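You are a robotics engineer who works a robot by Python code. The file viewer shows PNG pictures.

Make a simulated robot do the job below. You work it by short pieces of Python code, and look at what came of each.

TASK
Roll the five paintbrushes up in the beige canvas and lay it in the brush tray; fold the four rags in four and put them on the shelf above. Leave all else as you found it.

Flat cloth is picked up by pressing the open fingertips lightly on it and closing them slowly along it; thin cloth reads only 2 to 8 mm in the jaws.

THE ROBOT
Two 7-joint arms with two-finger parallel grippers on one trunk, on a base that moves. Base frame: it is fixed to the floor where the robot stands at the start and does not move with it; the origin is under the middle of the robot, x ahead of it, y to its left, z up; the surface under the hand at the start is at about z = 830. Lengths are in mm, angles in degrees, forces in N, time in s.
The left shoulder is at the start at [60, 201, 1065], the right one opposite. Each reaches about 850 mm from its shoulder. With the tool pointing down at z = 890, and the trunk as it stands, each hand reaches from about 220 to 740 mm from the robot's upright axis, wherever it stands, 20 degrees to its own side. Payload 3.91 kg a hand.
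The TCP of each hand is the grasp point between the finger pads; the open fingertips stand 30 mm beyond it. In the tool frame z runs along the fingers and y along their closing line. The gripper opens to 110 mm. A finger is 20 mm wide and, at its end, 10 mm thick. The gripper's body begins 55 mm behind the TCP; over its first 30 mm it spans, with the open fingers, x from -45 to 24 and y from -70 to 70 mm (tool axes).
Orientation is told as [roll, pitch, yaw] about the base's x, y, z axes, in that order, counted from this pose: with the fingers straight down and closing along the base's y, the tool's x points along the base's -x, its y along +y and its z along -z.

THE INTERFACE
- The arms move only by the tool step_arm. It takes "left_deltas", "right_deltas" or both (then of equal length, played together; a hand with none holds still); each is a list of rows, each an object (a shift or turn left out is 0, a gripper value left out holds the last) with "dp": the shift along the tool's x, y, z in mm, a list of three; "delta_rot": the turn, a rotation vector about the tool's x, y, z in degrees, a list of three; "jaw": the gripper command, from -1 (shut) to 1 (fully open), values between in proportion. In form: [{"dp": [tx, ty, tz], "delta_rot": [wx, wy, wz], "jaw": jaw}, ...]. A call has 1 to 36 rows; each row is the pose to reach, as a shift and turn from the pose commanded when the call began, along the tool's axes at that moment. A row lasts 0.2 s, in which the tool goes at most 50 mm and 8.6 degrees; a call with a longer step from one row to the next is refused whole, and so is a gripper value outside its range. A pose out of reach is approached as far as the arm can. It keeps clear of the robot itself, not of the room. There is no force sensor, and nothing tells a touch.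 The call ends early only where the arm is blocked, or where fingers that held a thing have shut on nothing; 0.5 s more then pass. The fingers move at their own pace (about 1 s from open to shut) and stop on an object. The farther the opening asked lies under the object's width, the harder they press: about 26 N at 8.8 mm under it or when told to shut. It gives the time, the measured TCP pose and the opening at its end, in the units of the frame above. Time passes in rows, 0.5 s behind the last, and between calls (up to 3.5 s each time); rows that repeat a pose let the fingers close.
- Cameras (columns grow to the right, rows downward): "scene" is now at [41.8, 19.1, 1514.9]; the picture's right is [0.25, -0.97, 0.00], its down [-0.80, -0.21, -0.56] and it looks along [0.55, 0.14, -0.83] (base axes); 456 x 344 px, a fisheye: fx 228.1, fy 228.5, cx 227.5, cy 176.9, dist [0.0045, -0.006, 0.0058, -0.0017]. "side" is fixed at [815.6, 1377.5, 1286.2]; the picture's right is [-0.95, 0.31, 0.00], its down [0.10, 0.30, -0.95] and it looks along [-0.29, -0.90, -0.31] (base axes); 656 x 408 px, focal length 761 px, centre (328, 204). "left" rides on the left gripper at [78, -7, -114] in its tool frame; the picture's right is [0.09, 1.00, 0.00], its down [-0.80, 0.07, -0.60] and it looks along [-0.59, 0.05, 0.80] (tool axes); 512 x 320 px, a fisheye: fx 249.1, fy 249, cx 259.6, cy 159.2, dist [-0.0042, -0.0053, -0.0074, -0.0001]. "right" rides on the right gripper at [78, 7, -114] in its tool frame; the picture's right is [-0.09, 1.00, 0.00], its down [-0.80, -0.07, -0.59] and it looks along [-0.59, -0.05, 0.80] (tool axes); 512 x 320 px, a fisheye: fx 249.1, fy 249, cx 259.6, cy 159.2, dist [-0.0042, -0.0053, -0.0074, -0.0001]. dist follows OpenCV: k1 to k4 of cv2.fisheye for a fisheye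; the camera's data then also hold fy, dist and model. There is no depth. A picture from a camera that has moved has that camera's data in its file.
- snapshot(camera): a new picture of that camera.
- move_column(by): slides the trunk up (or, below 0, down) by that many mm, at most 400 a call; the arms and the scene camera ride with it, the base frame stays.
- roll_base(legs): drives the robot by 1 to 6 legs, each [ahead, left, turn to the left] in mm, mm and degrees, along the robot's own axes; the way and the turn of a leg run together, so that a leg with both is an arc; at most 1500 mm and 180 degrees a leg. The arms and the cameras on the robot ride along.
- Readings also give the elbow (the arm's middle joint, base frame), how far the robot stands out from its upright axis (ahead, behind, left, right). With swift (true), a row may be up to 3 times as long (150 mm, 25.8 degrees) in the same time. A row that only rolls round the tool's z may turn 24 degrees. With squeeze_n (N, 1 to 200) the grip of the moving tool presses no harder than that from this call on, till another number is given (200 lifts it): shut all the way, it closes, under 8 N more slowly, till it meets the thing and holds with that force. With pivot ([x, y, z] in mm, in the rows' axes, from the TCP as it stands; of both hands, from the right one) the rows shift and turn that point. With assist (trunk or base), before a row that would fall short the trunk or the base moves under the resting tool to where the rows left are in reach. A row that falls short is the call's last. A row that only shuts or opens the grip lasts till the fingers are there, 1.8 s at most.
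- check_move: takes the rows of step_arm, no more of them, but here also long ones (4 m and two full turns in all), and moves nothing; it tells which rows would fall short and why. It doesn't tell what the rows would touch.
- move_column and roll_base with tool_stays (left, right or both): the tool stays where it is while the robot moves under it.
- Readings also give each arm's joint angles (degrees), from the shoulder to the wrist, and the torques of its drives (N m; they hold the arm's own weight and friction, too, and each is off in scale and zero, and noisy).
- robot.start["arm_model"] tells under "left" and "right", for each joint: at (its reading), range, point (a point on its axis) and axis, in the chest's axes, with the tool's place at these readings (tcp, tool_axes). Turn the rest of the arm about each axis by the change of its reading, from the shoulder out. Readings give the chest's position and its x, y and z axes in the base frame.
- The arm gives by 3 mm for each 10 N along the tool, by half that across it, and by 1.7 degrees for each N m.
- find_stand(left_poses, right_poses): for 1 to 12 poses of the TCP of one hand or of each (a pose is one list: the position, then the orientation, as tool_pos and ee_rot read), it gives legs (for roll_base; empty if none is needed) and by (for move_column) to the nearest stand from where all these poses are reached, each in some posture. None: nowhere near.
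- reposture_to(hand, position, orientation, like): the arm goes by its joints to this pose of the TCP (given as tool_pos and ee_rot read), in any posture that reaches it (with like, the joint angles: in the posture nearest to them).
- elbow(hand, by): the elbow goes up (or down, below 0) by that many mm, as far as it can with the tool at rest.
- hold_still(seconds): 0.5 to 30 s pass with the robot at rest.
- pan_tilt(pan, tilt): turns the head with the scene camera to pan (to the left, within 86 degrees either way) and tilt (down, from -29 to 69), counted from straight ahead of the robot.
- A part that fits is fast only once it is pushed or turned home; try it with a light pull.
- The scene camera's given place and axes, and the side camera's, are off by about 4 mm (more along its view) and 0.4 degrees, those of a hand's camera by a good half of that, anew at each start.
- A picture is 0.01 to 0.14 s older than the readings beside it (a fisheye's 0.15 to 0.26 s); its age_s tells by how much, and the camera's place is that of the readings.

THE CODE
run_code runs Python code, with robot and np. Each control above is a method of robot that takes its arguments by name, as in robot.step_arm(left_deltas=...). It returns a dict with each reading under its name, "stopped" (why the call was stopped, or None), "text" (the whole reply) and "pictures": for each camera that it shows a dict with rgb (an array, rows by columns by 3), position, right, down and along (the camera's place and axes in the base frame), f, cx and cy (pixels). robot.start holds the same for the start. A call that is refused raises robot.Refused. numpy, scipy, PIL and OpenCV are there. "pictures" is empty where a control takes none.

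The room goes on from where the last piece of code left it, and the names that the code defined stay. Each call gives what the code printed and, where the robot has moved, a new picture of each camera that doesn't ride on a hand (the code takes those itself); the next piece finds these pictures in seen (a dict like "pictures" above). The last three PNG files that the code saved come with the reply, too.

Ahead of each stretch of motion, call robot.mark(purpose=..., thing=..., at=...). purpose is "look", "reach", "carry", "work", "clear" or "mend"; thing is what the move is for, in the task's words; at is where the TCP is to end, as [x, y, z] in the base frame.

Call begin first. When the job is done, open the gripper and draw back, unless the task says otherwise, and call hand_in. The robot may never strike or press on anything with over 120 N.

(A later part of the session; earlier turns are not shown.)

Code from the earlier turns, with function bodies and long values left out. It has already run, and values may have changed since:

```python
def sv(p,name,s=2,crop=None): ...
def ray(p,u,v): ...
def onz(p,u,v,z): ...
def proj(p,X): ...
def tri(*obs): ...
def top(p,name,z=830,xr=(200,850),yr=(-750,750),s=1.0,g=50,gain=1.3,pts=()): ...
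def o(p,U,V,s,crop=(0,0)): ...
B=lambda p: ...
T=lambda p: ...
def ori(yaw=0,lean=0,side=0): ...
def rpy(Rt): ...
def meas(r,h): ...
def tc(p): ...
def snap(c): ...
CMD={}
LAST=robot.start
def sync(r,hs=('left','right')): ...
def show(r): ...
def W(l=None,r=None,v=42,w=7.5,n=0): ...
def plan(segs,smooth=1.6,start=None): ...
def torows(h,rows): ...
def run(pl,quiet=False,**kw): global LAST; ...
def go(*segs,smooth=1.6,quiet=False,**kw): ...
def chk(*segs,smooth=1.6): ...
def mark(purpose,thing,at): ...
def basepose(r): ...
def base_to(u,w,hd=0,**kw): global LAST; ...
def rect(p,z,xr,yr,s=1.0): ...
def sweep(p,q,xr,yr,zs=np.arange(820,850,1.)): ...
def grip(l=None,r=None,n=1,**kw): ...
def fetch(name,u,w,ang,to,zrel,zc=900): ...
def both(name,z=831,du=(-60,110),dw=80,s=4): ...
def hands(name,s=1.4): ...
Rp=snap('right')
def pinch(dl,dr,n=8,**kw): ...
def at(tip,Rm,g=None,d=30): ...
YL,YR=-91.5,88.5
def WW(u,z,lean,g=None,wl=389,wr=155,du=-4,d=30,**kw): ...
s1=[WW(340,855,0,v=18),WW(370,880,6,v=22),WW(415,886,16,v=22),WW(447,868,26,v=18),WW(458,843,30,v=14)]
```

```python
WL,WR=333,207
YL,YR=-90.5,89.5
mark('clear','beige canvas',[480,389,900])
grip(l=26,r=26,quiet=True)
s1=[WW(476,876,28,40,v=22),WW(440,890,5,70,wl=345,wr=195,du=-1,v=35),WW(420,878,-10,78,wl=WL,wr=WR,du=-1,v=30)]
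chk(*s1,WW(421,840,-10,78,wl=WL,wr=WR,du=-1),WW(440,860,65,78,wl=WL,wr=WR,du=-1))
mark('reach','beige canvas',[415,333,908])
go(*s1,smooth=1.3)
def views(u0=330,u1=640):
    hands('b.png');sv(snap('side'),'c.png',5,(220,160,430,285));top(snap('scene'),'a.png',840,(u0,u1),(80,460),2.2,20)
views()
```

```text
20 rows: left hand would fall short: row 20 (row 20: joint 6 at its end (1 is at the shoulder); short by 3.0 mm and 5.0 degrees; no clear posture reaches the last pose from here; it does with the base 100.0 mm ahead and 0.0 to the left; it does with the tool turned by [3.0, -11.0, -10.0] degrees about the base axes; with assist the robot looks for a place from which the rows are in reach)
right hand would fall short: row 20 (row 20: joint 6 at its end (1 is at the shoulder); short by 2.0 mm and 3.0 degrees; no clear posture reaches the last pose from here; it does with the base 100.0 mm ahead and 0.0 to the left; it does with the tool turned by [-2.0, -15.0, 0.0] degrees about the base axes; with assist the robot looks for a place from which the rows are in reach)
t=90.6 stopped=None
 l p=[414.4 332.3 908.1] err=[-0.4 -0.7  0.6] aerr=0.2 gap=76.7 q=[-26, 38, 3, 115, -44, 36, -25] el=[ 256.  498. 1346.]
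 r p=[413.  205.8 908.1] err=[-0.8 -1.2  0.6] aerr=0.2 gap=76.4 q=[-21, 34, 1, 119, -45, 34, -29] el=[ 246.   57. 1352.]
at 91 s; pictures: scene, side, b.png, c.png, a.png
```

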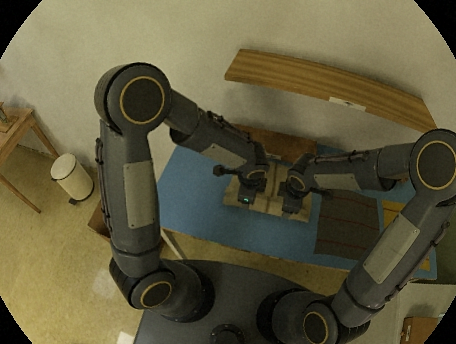

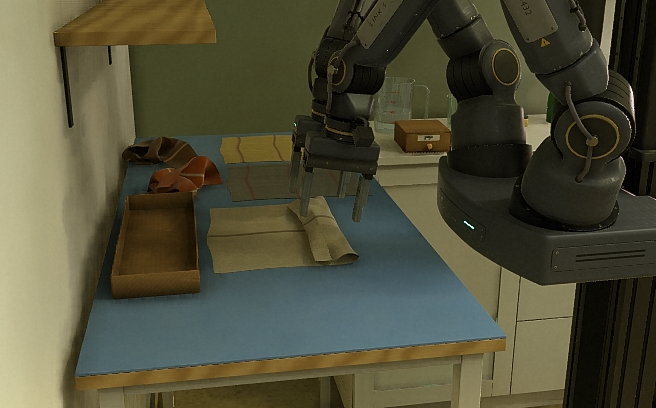

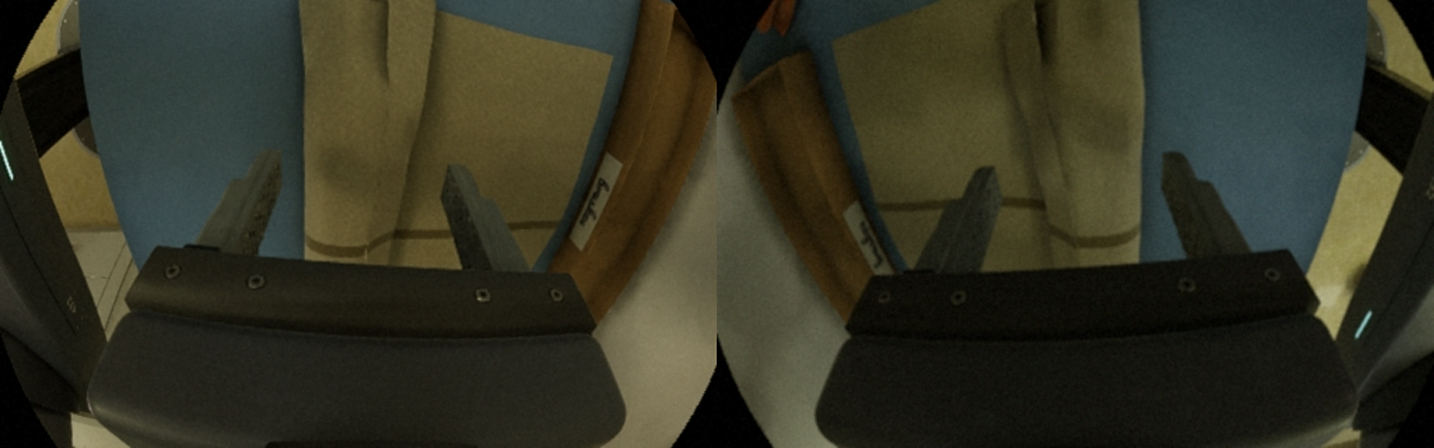

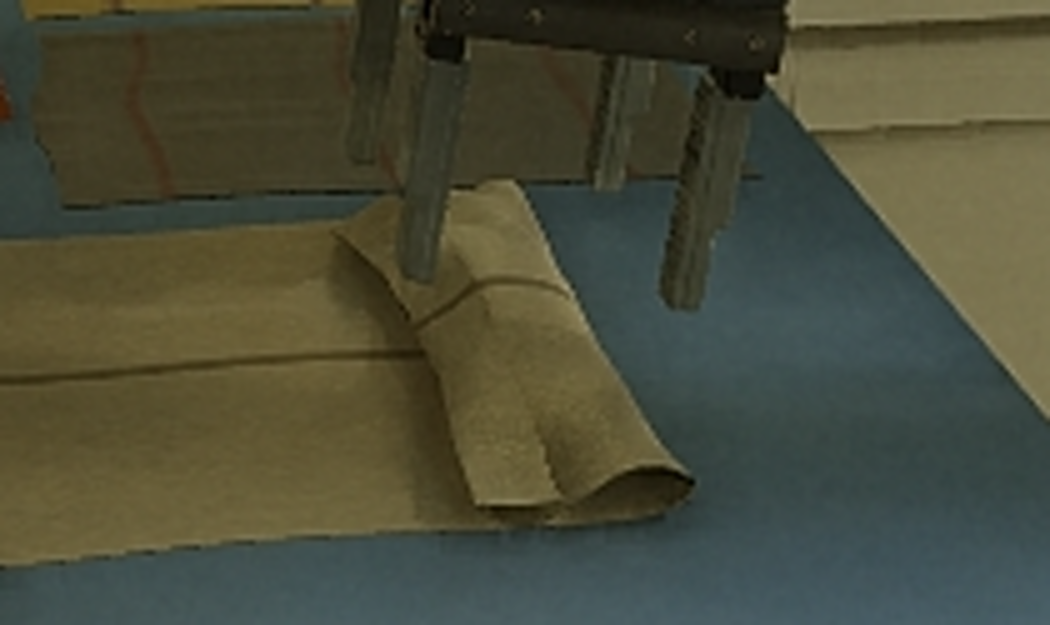

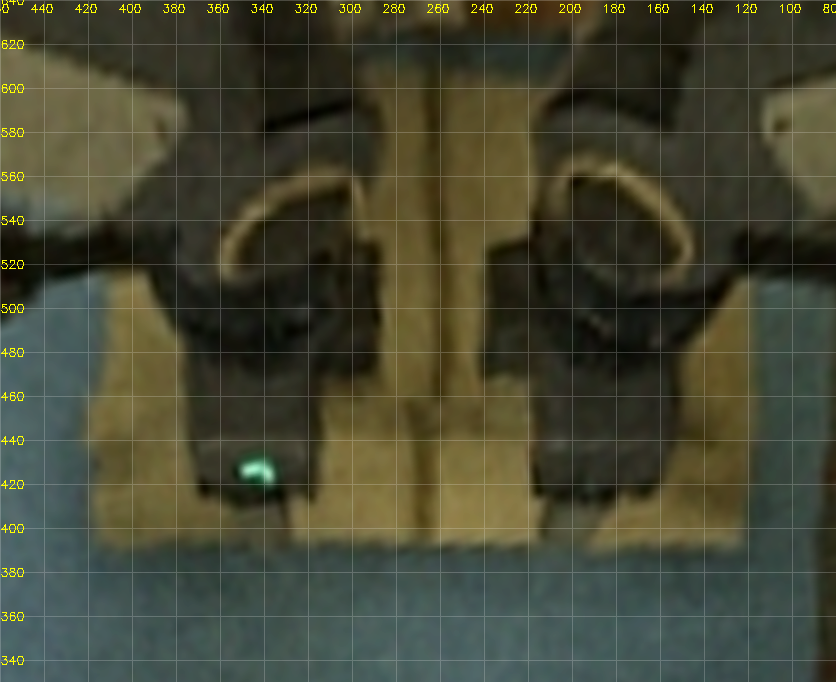

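```python
def RW(u,z,lean,g=None,hs='lr',d=18,**kw):
    return W(l=at([u,WL,z],ori(YL,lean),g,d) if 'l' in hs else None,r=at([u-1,WR,z],ori(YR,lean),g,d) if 'r' in hs else None,**kw)
mark('reach','beige canvas',[428,333,863])
go(RW(429,872,-2,94,v=20),RW(429,845,0,94,v=16),smooth=1.2,quiet=True)
mark('work','beige canvas',[418,333,863])
go(RW(417,845,0,50,n=5),RW(416,845,0,0,n=2),smooth=.6,squeeze_n=12,quiet=True)
r=grip(l=0,r=0,n=2,squeeze_n=12)
views()
```

```text
t=96.2 stopped=None
 l p=[415.5 331.9 863.8] err=[-0.5 -1.1  0.8] aerr=0.4 gap=38.7 q=[-19, 47, 7, 108, -38, 40, -34] el=[ 303.  498. 1309.]
 r p=[414.  205.6 863.6] err=[-1.  -1.4  0.6] aerr=0.3 gap=46.3 q=[-14, 42, 5, 113, -38, 37, -38] el=[ 293.   56. 1317.]
at 99 s; pictures: scene, side, b.png, c.png, a.png
```

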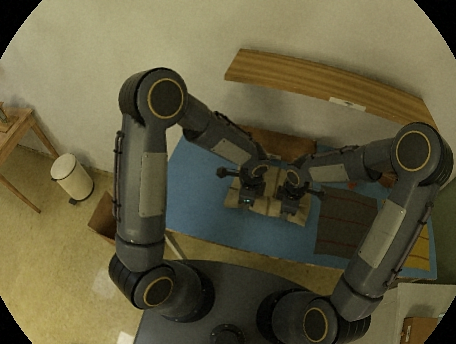

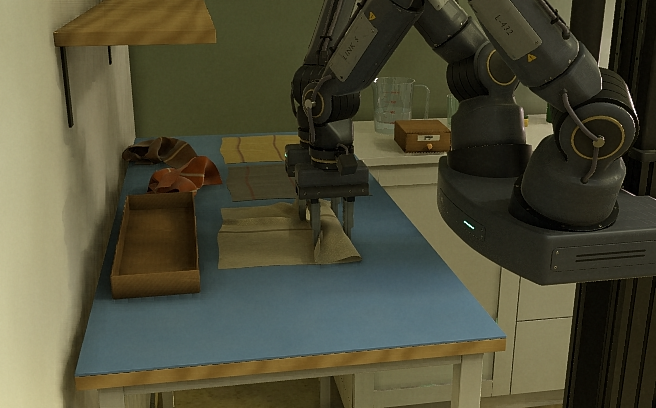

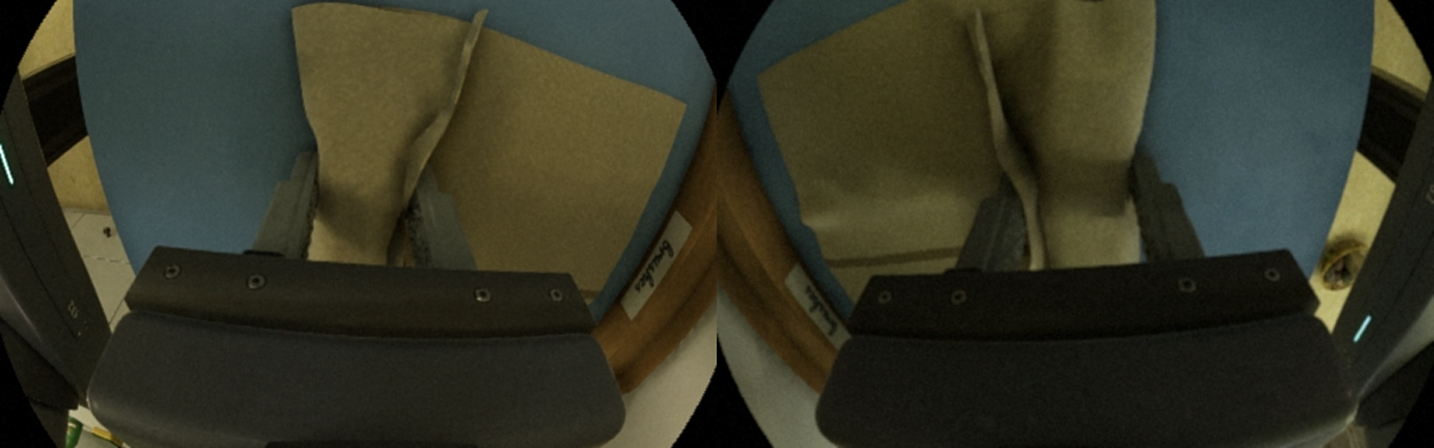

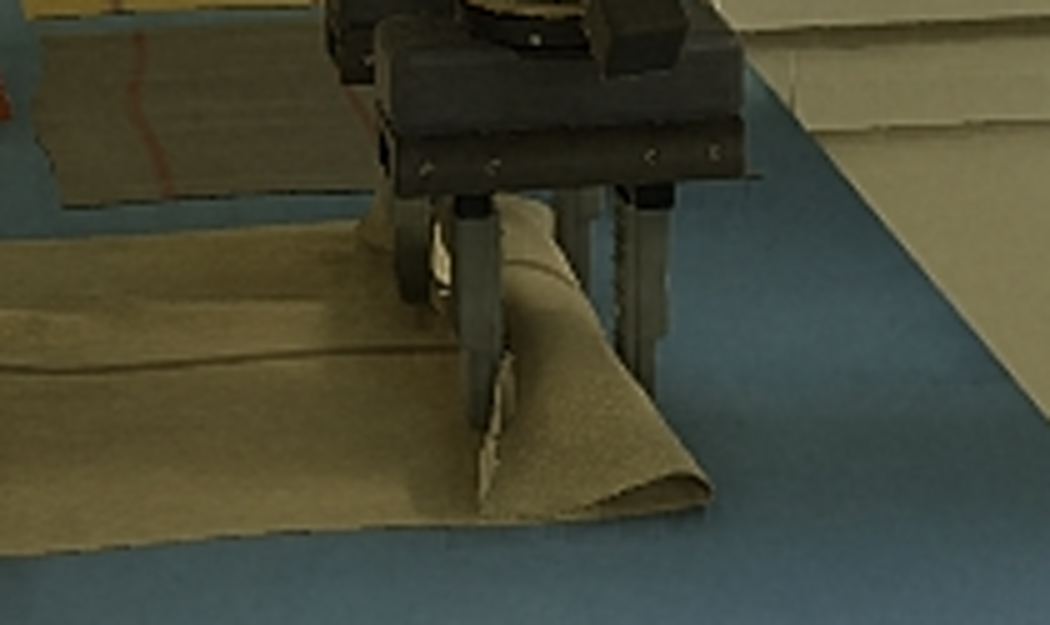

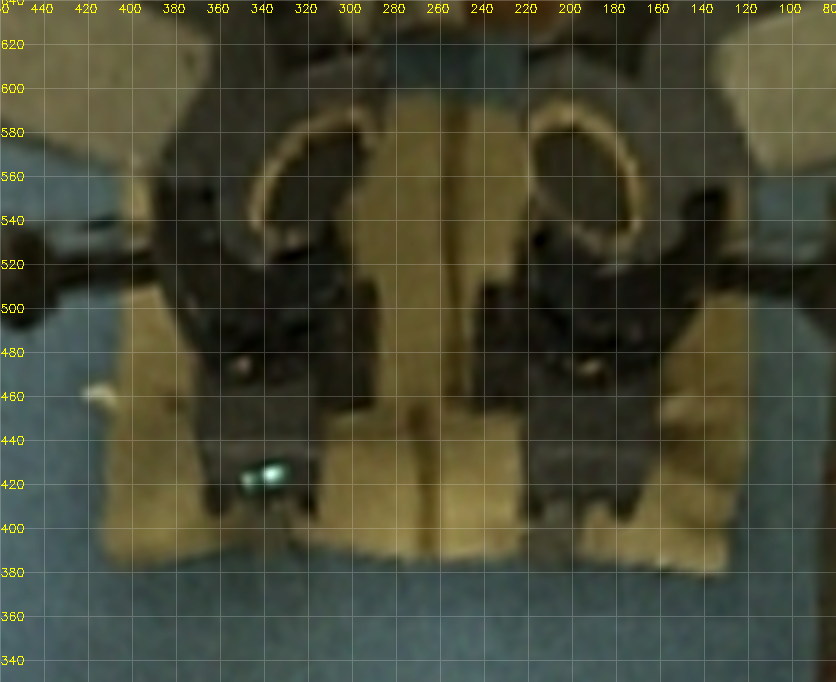

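```python
s1=[RW(412,857,15,w=6),RW(398,865,35,w=6),RW(380,869,62,w=6)]
chk(*s1)
mark('work','beige canvas',[396,333,877])
go(*s1,smooth=1.4)
views(300,610)
```

```text
12 rows: every row is in reach
t=106.1 stopped=None
 l p=[395.4 331.8 878. ] err=[-0.5 -1.2  0.5] aerr=0.1 gap=38.7 q=[-4, 73, 17, 69, -8, 103, -56] el=[ 393.  503. 1163.]
 r p=[393.9 205.7 878.1] err=[-1.  -1.3  0.6] aerr=0.2 gap=46.3 q=[-1, 70, 14, 73, -10, 102, -60] el=[ 388.   54. 1177.]
at 109 s; pictures: scene, side, b.png, c.png, a.png
```

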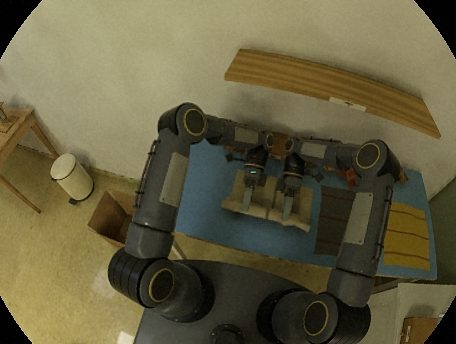

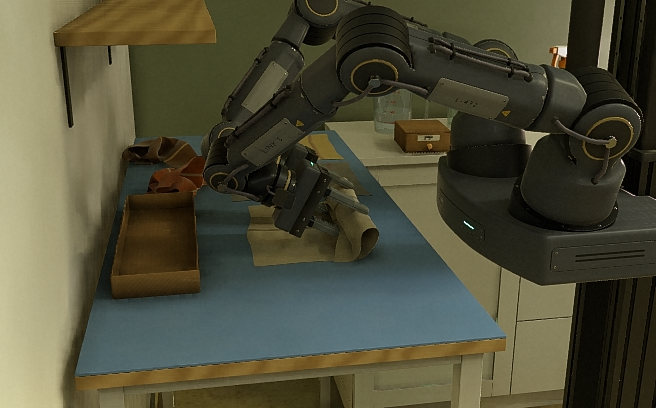

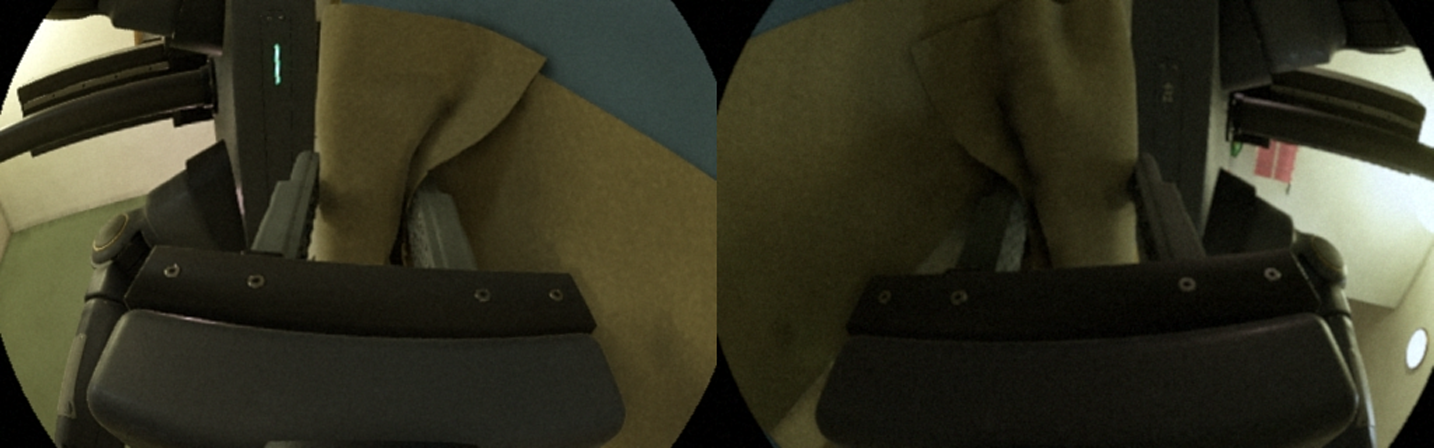

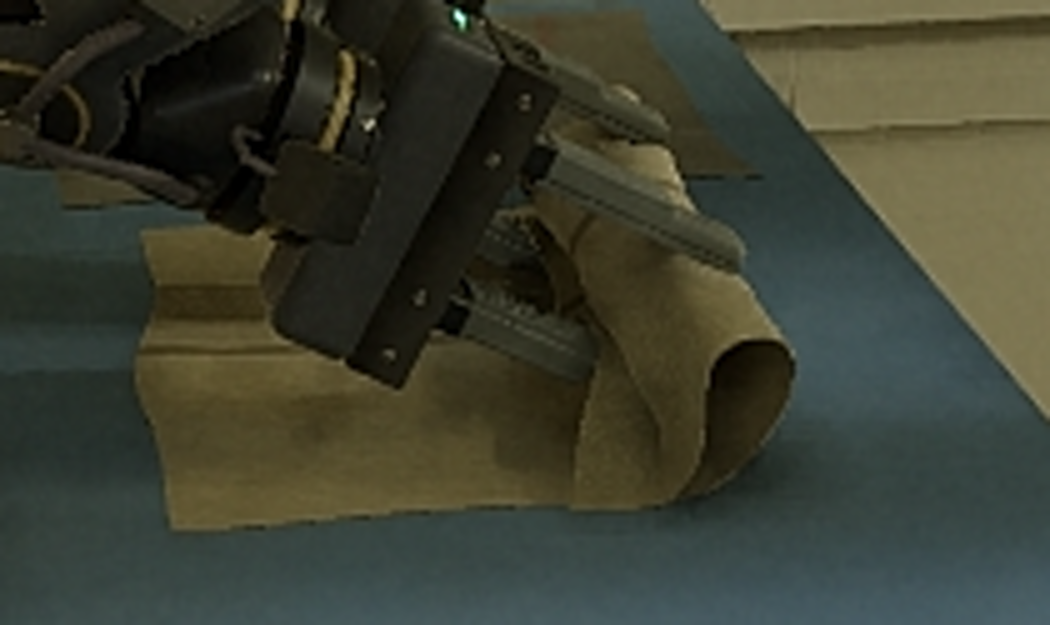

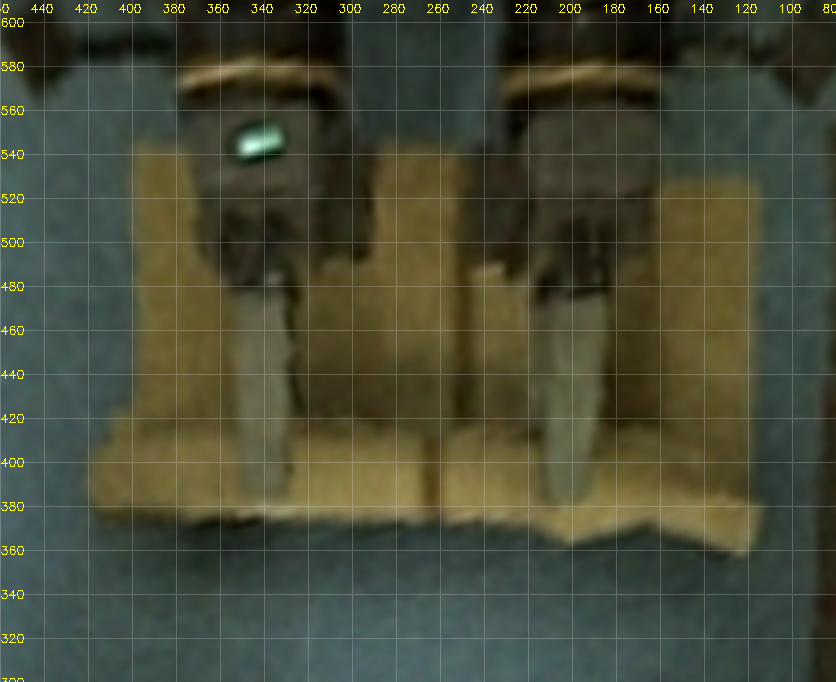

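```python
def regrip(hs,u,z,l0,l1,gap=56,d1=10,u1=None,z1=None,rel=10,close=True,sq=12):
    u1=u if u1 is None else u1; z1=z if z1 is None else z1
    pl={};names={'l':'left','r':'right'};a=np.radians(l0);up=np.array([-np.cos(a),0,np.sin(a)])
    for k in hs:
        h=names[k];p,Rm,_=CMD[h];g=LAST[h+'_finger_gap']+rel
        pl[h]=[(p+up*rel*.2,Rm,g),(p+up*rel*.4,Rm,g)]
    run(pl,quiet=True)
    uu,zz=u+up[0]*rel*.4,z+up[2]*rel*.4
    segs=[RW(uu,zz,l0,None,hs,d=66,v=22)]
    for f in(.25,.5,.75,1): segs.append(RW(uu+(u1-uu)*f,zz+(z1-zz)*f,l0+(l1-l0)*f,gap,hs,d=68,w=8.2))
    segs.append(RW(u1,z1,l1,gap,hs,d=d1,v=20))
    go(*segs,smooth=1.3,quiet=True)
    if close:
        kw={k:0 for k in hs};return grip(**kw,n=1,squeeze_n=sq)
mark('work','beige canvas',[375,207,878])
regrip('r',380,869,62,-28)
views(300,610)
```

```text
t=117.3 stopped=None
 l p=[395.6 332.7 878.2] err=[-0.3 -0.3  0.7] aerr=0.4 gap=38.7 q=[-5, 74, 16, 69, -8, 104, -56] el=[ 393.  503. 1163.]
 r p=[372.7 205.6 878.6] err=[-1.6 -1.4  0.8] aerr=0.3 gap=25.7 q=[-35, 38, -8, 138, -115, 28, 49] el=[ 242.  110. 1356.]
at 120 s; pictures: scene, side, b.png, c.png, a.png
```

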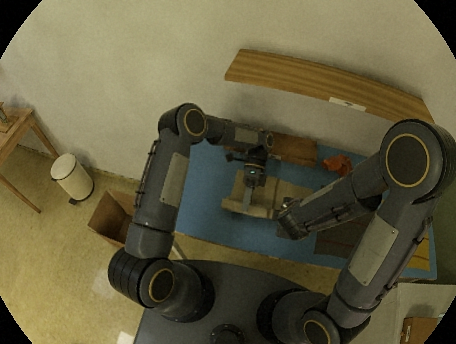

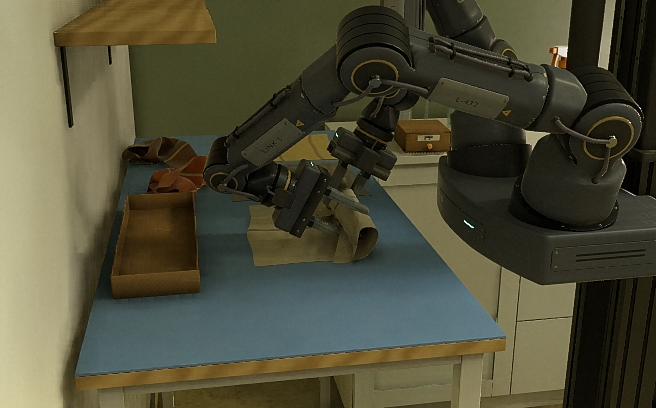

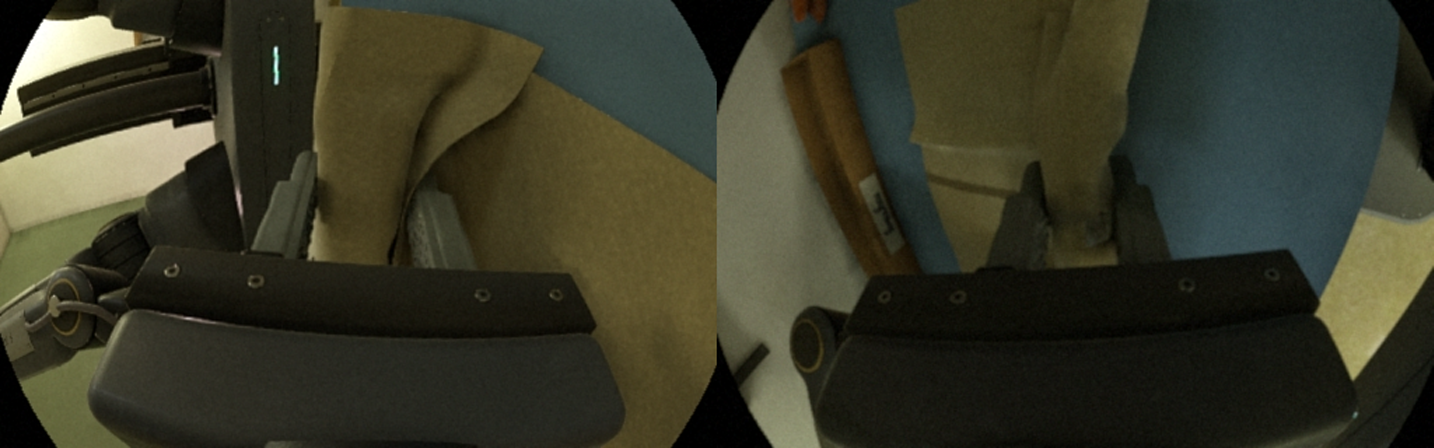

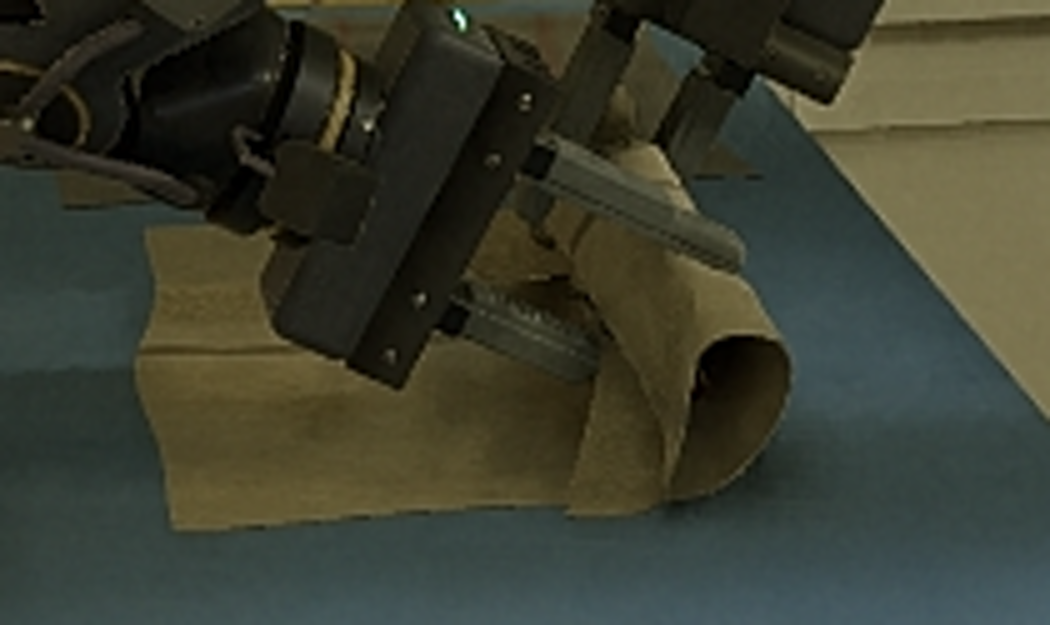

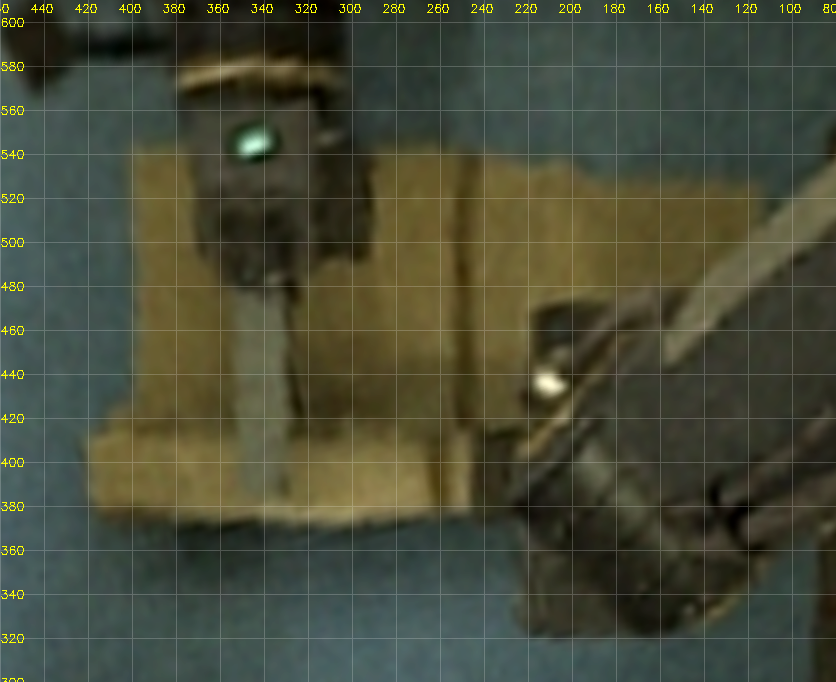

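```python
mark('work','beige canvas',[375,333,878])
regrip('l',380,869,62,-28)
views(300,610)
```

```text
t=127.8 stopped=None
 l p=[374.4 332.  878.9] err=[-0.9 -1.   1.1] aerr=0.2 gap=25.7 q=[-44, 42, -10, 133, -103, 26, 44] el=[ 233.  429. 1354.]
 r p=[372.8 205.8 878.1] err=[-1.5 -1.2  0.3] aerr=0.2 gap=25.7 q=[-34, 38, -8, 138, -116, 28, 50] el=[ 243.  110. 1355.]
at 128 s; pictures: scene, side, b.png, c.png, a.png
```

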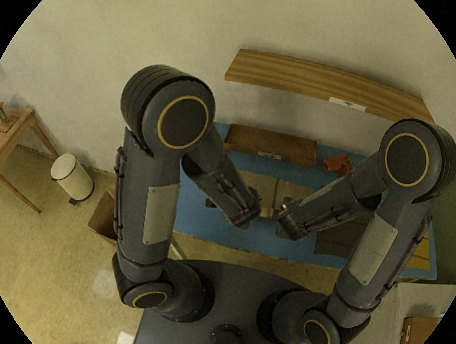

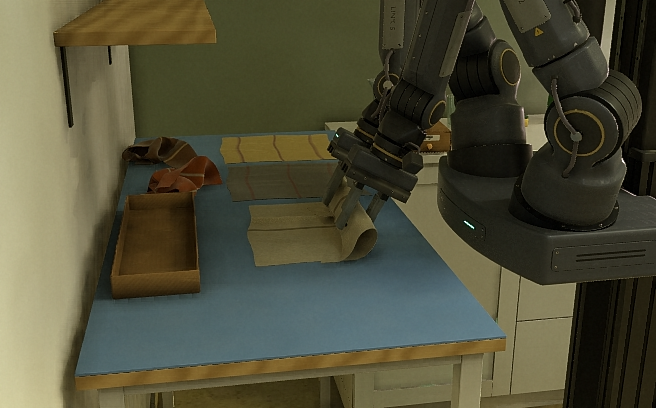

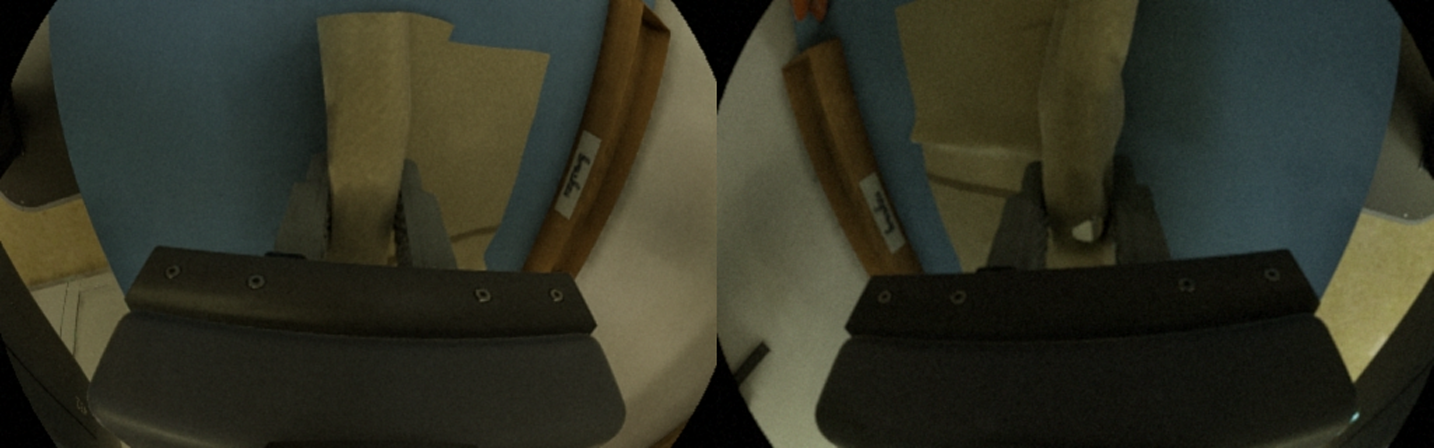

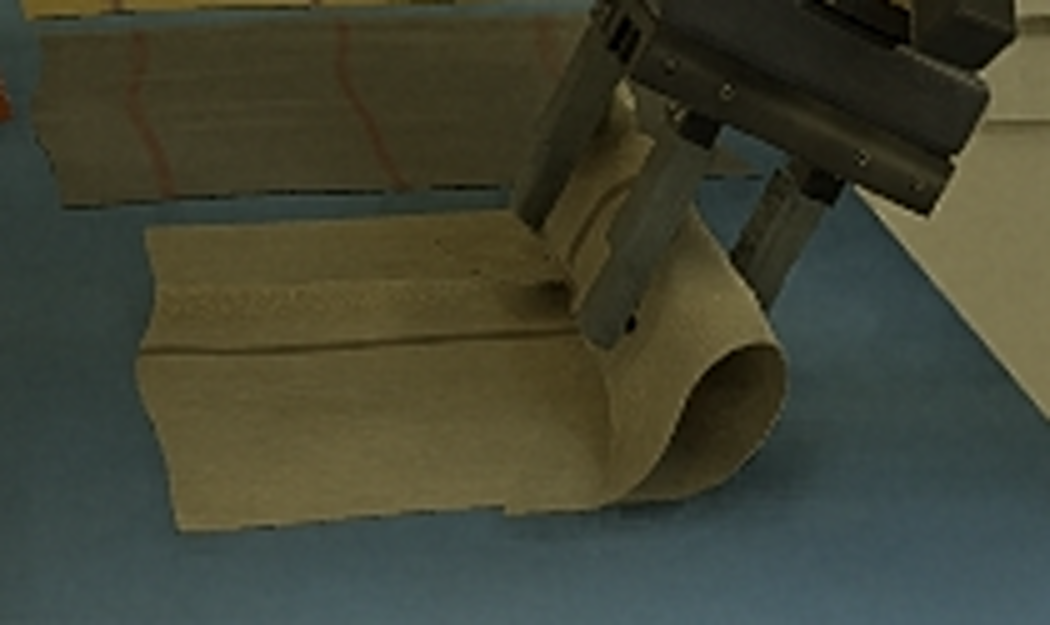

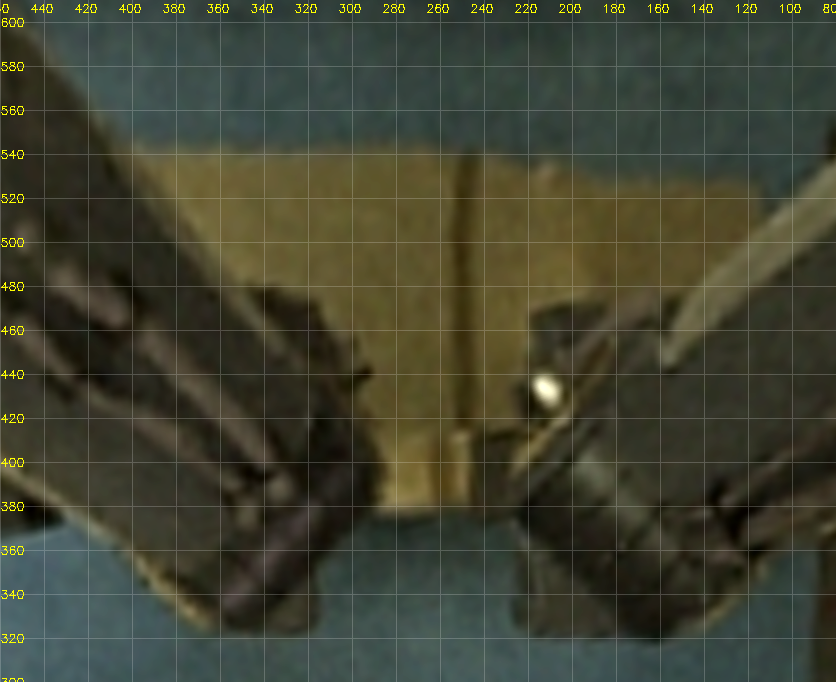

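```python
mark('work','beige canvas',[389,333,875])
go(RW(382,868,10,d=10,w=7),RW(380,870.5,62,d=10,w=7),smooth=1.4)
views(300,610)
```

```text
t=131.3 stopped=None
 l p=[388.9 331.8 875.3] err=[ 0.  -1.2  0.1] aerr=0.4 gap=25.5 q=[-2, 74, 20, 71, -11, 102, -54] el=[ 394.  515. 1158.]
 r p=[386.5 205.6 875.9] err=[-1.3 -1.4  0.7] aerr=0.4 gap=25.5 q=[1, 69, 16, 76, -11, 101, -58] el=[ 388.   45. 1176.]
at 132 s; pictures: scene, side, b.png, c.png, a.png
```

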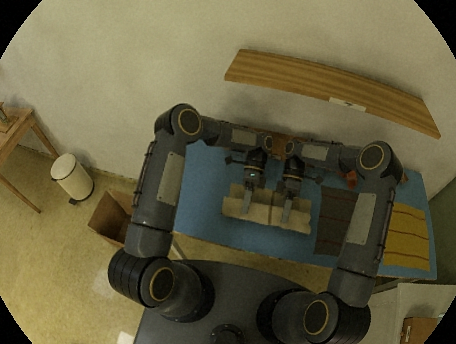

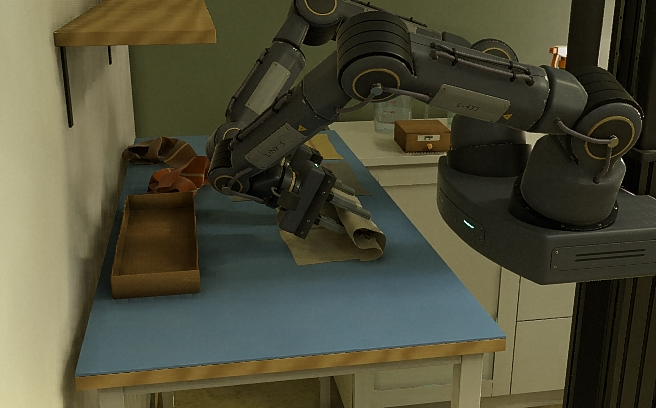

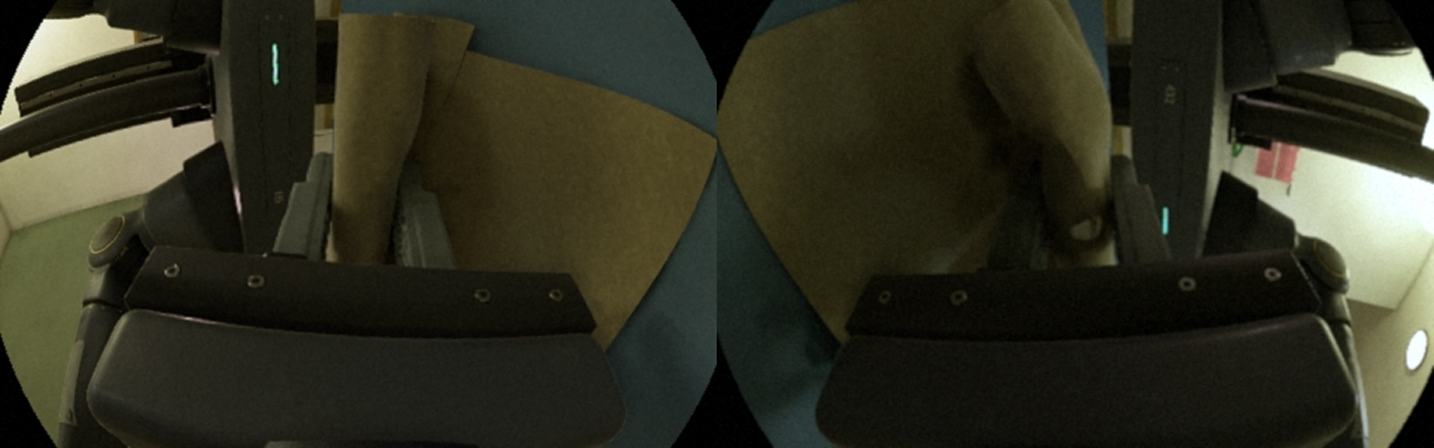

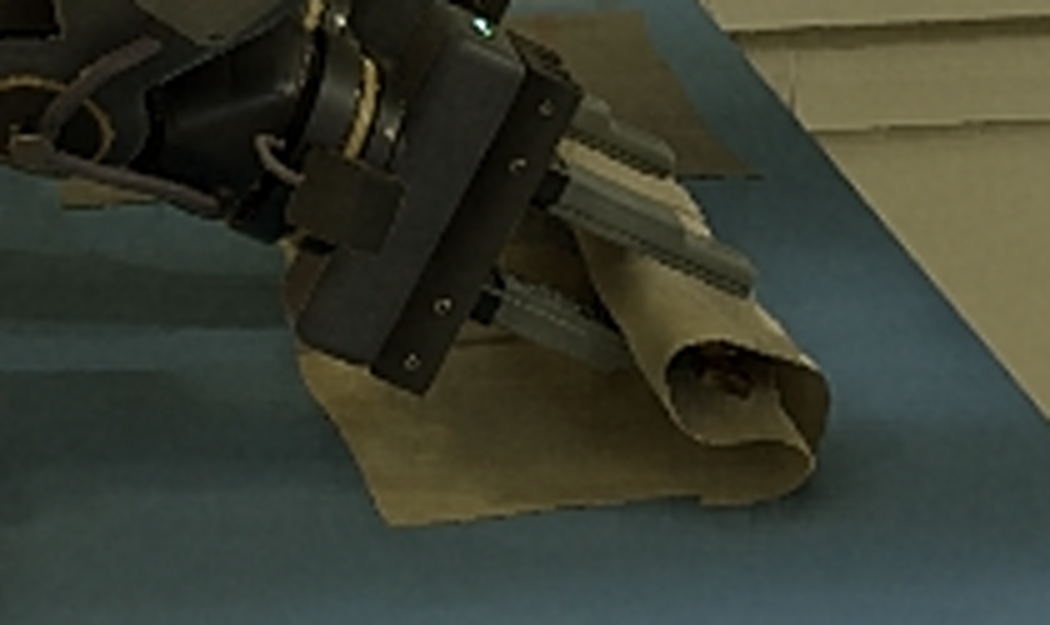

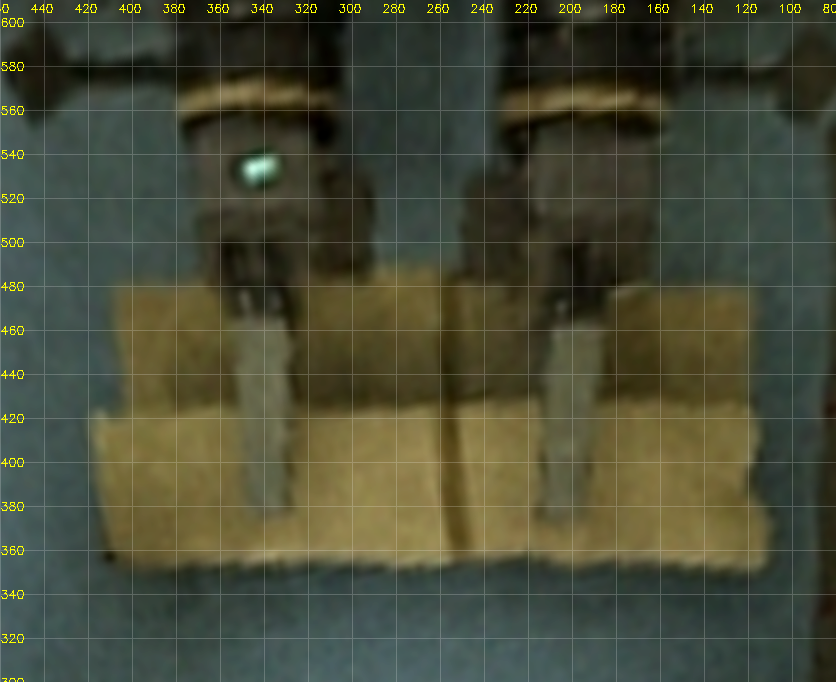

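```python
mark('work','beige canvas',[371,207,885])
regrip('r',380,870.5,62,-28,gap=76,d1=16,u1=378.5,z1=869.7)
sv(snap('side'),'d.png',5,(220,160,430,285))
mark('work','beige canvas',[371,333,885])
regrip('l',380,870.5,62,-28,gap=76,d1=16,u1=378.5,z1=869.7)
views(280,590)
```

```text
t=139.3 stopped=None
 l p=[388.5 332.3 875.8] err=[-0.3 -0.7  0.6] aerr=0.3 gap=24.7 q=[-2, 74, 20, 70, -11, 102, -54] el=[ 394.  515. 1158.]
 r p=[368.5 205.6 884.3] err=[-1.5 -1.4  0.5] aerr=0.3 gap=46.3 q=[-31, 36, -3, 139, -112, 30, 45] el=[ 243.   94. 1357.]
t=148.2 stopped=None
 l p=[370.7 332.2 884.2] err=[-0.3 -0.8  0.4] aerr=0.3 gap=39.0 q=[-40, 41, -4, 133, -101, 30, 41] el=[ 239.  447. 1354.]
 r p=[368.8 205.7 883.8] err=[-1.2 -1.3 -0. ] aerr=0.4 gap=46.0 q=[-31, 37, -3, 139, -113, 31, 46] el=[ 244.   94. 1356.]
at 151 s; pictures: scene, side, b.png, c.png, a.png
```

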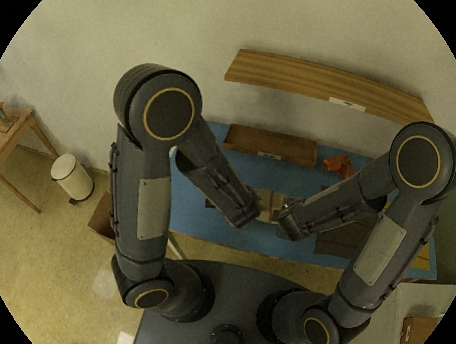

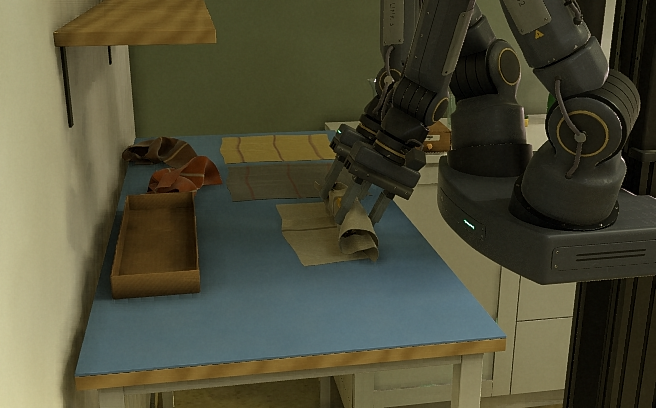

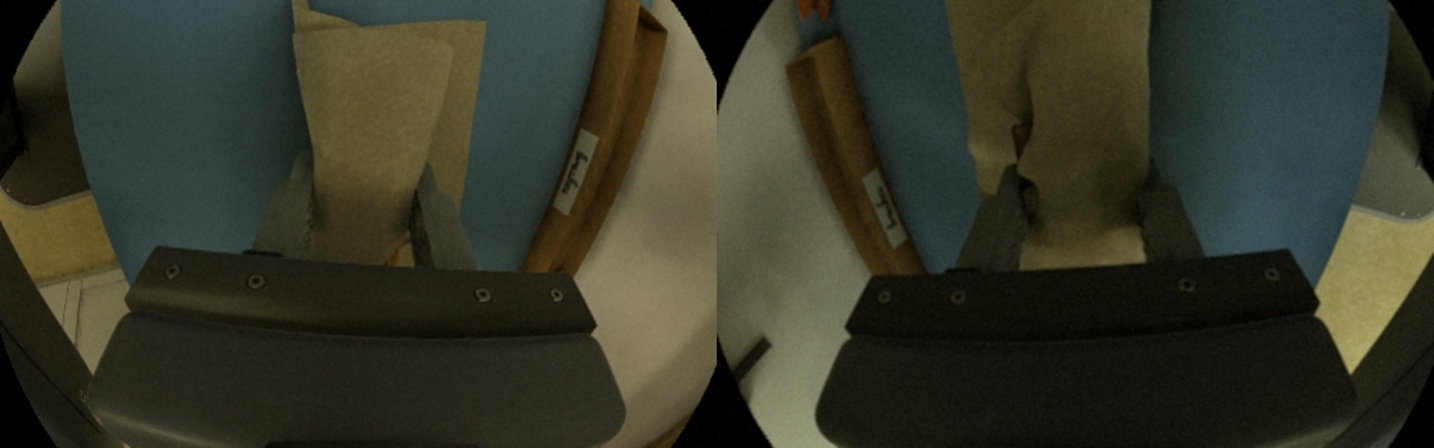

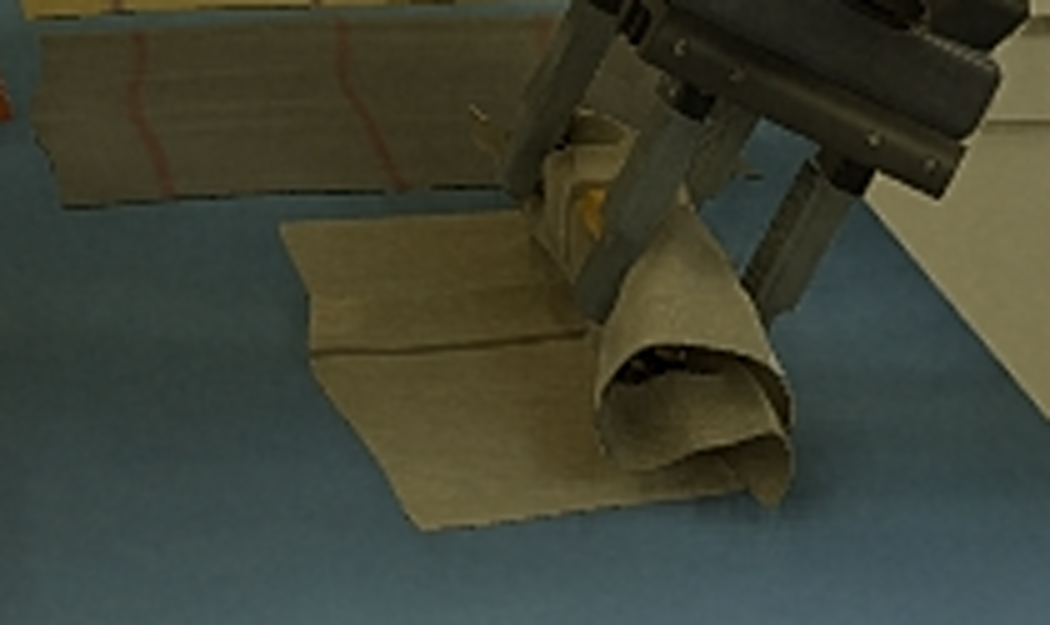

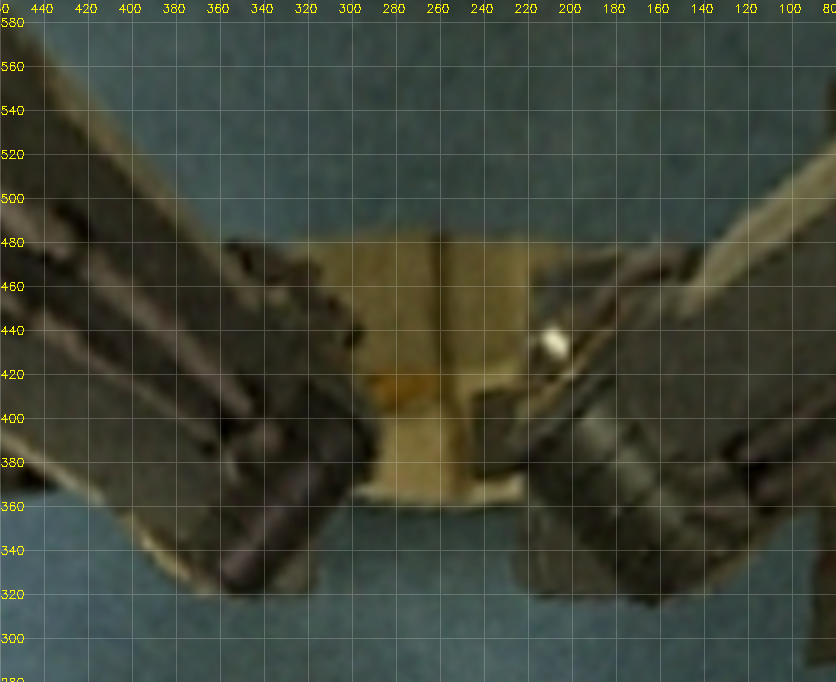

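```python
def avg(c,n=4):
    ps=[snap(c) for _ in range(n)];q=dict(ps[-1]);q['rgb']=np.mean([p['rgb'] for p in ps],0).astype(np.uint8);return q
def br(im,g=1.8): return (255*np.clip(im/255.*g,0,1)**.85).astype(np.uint8)
Lq,Rq,Dq=avg('left',2),avg('right',2),avg('side',2)
sv(br(Lq['rgb']),'a.png',5,(170,0,380,200));sv(br(Rq['rgb']),'b.png',5,(150,0,360,200));sv(br(Dq['rgb']),'c.png',10,(290,170,400,270))
```

```text
at 157 s; pictures: a.png, b.png, c.png
```

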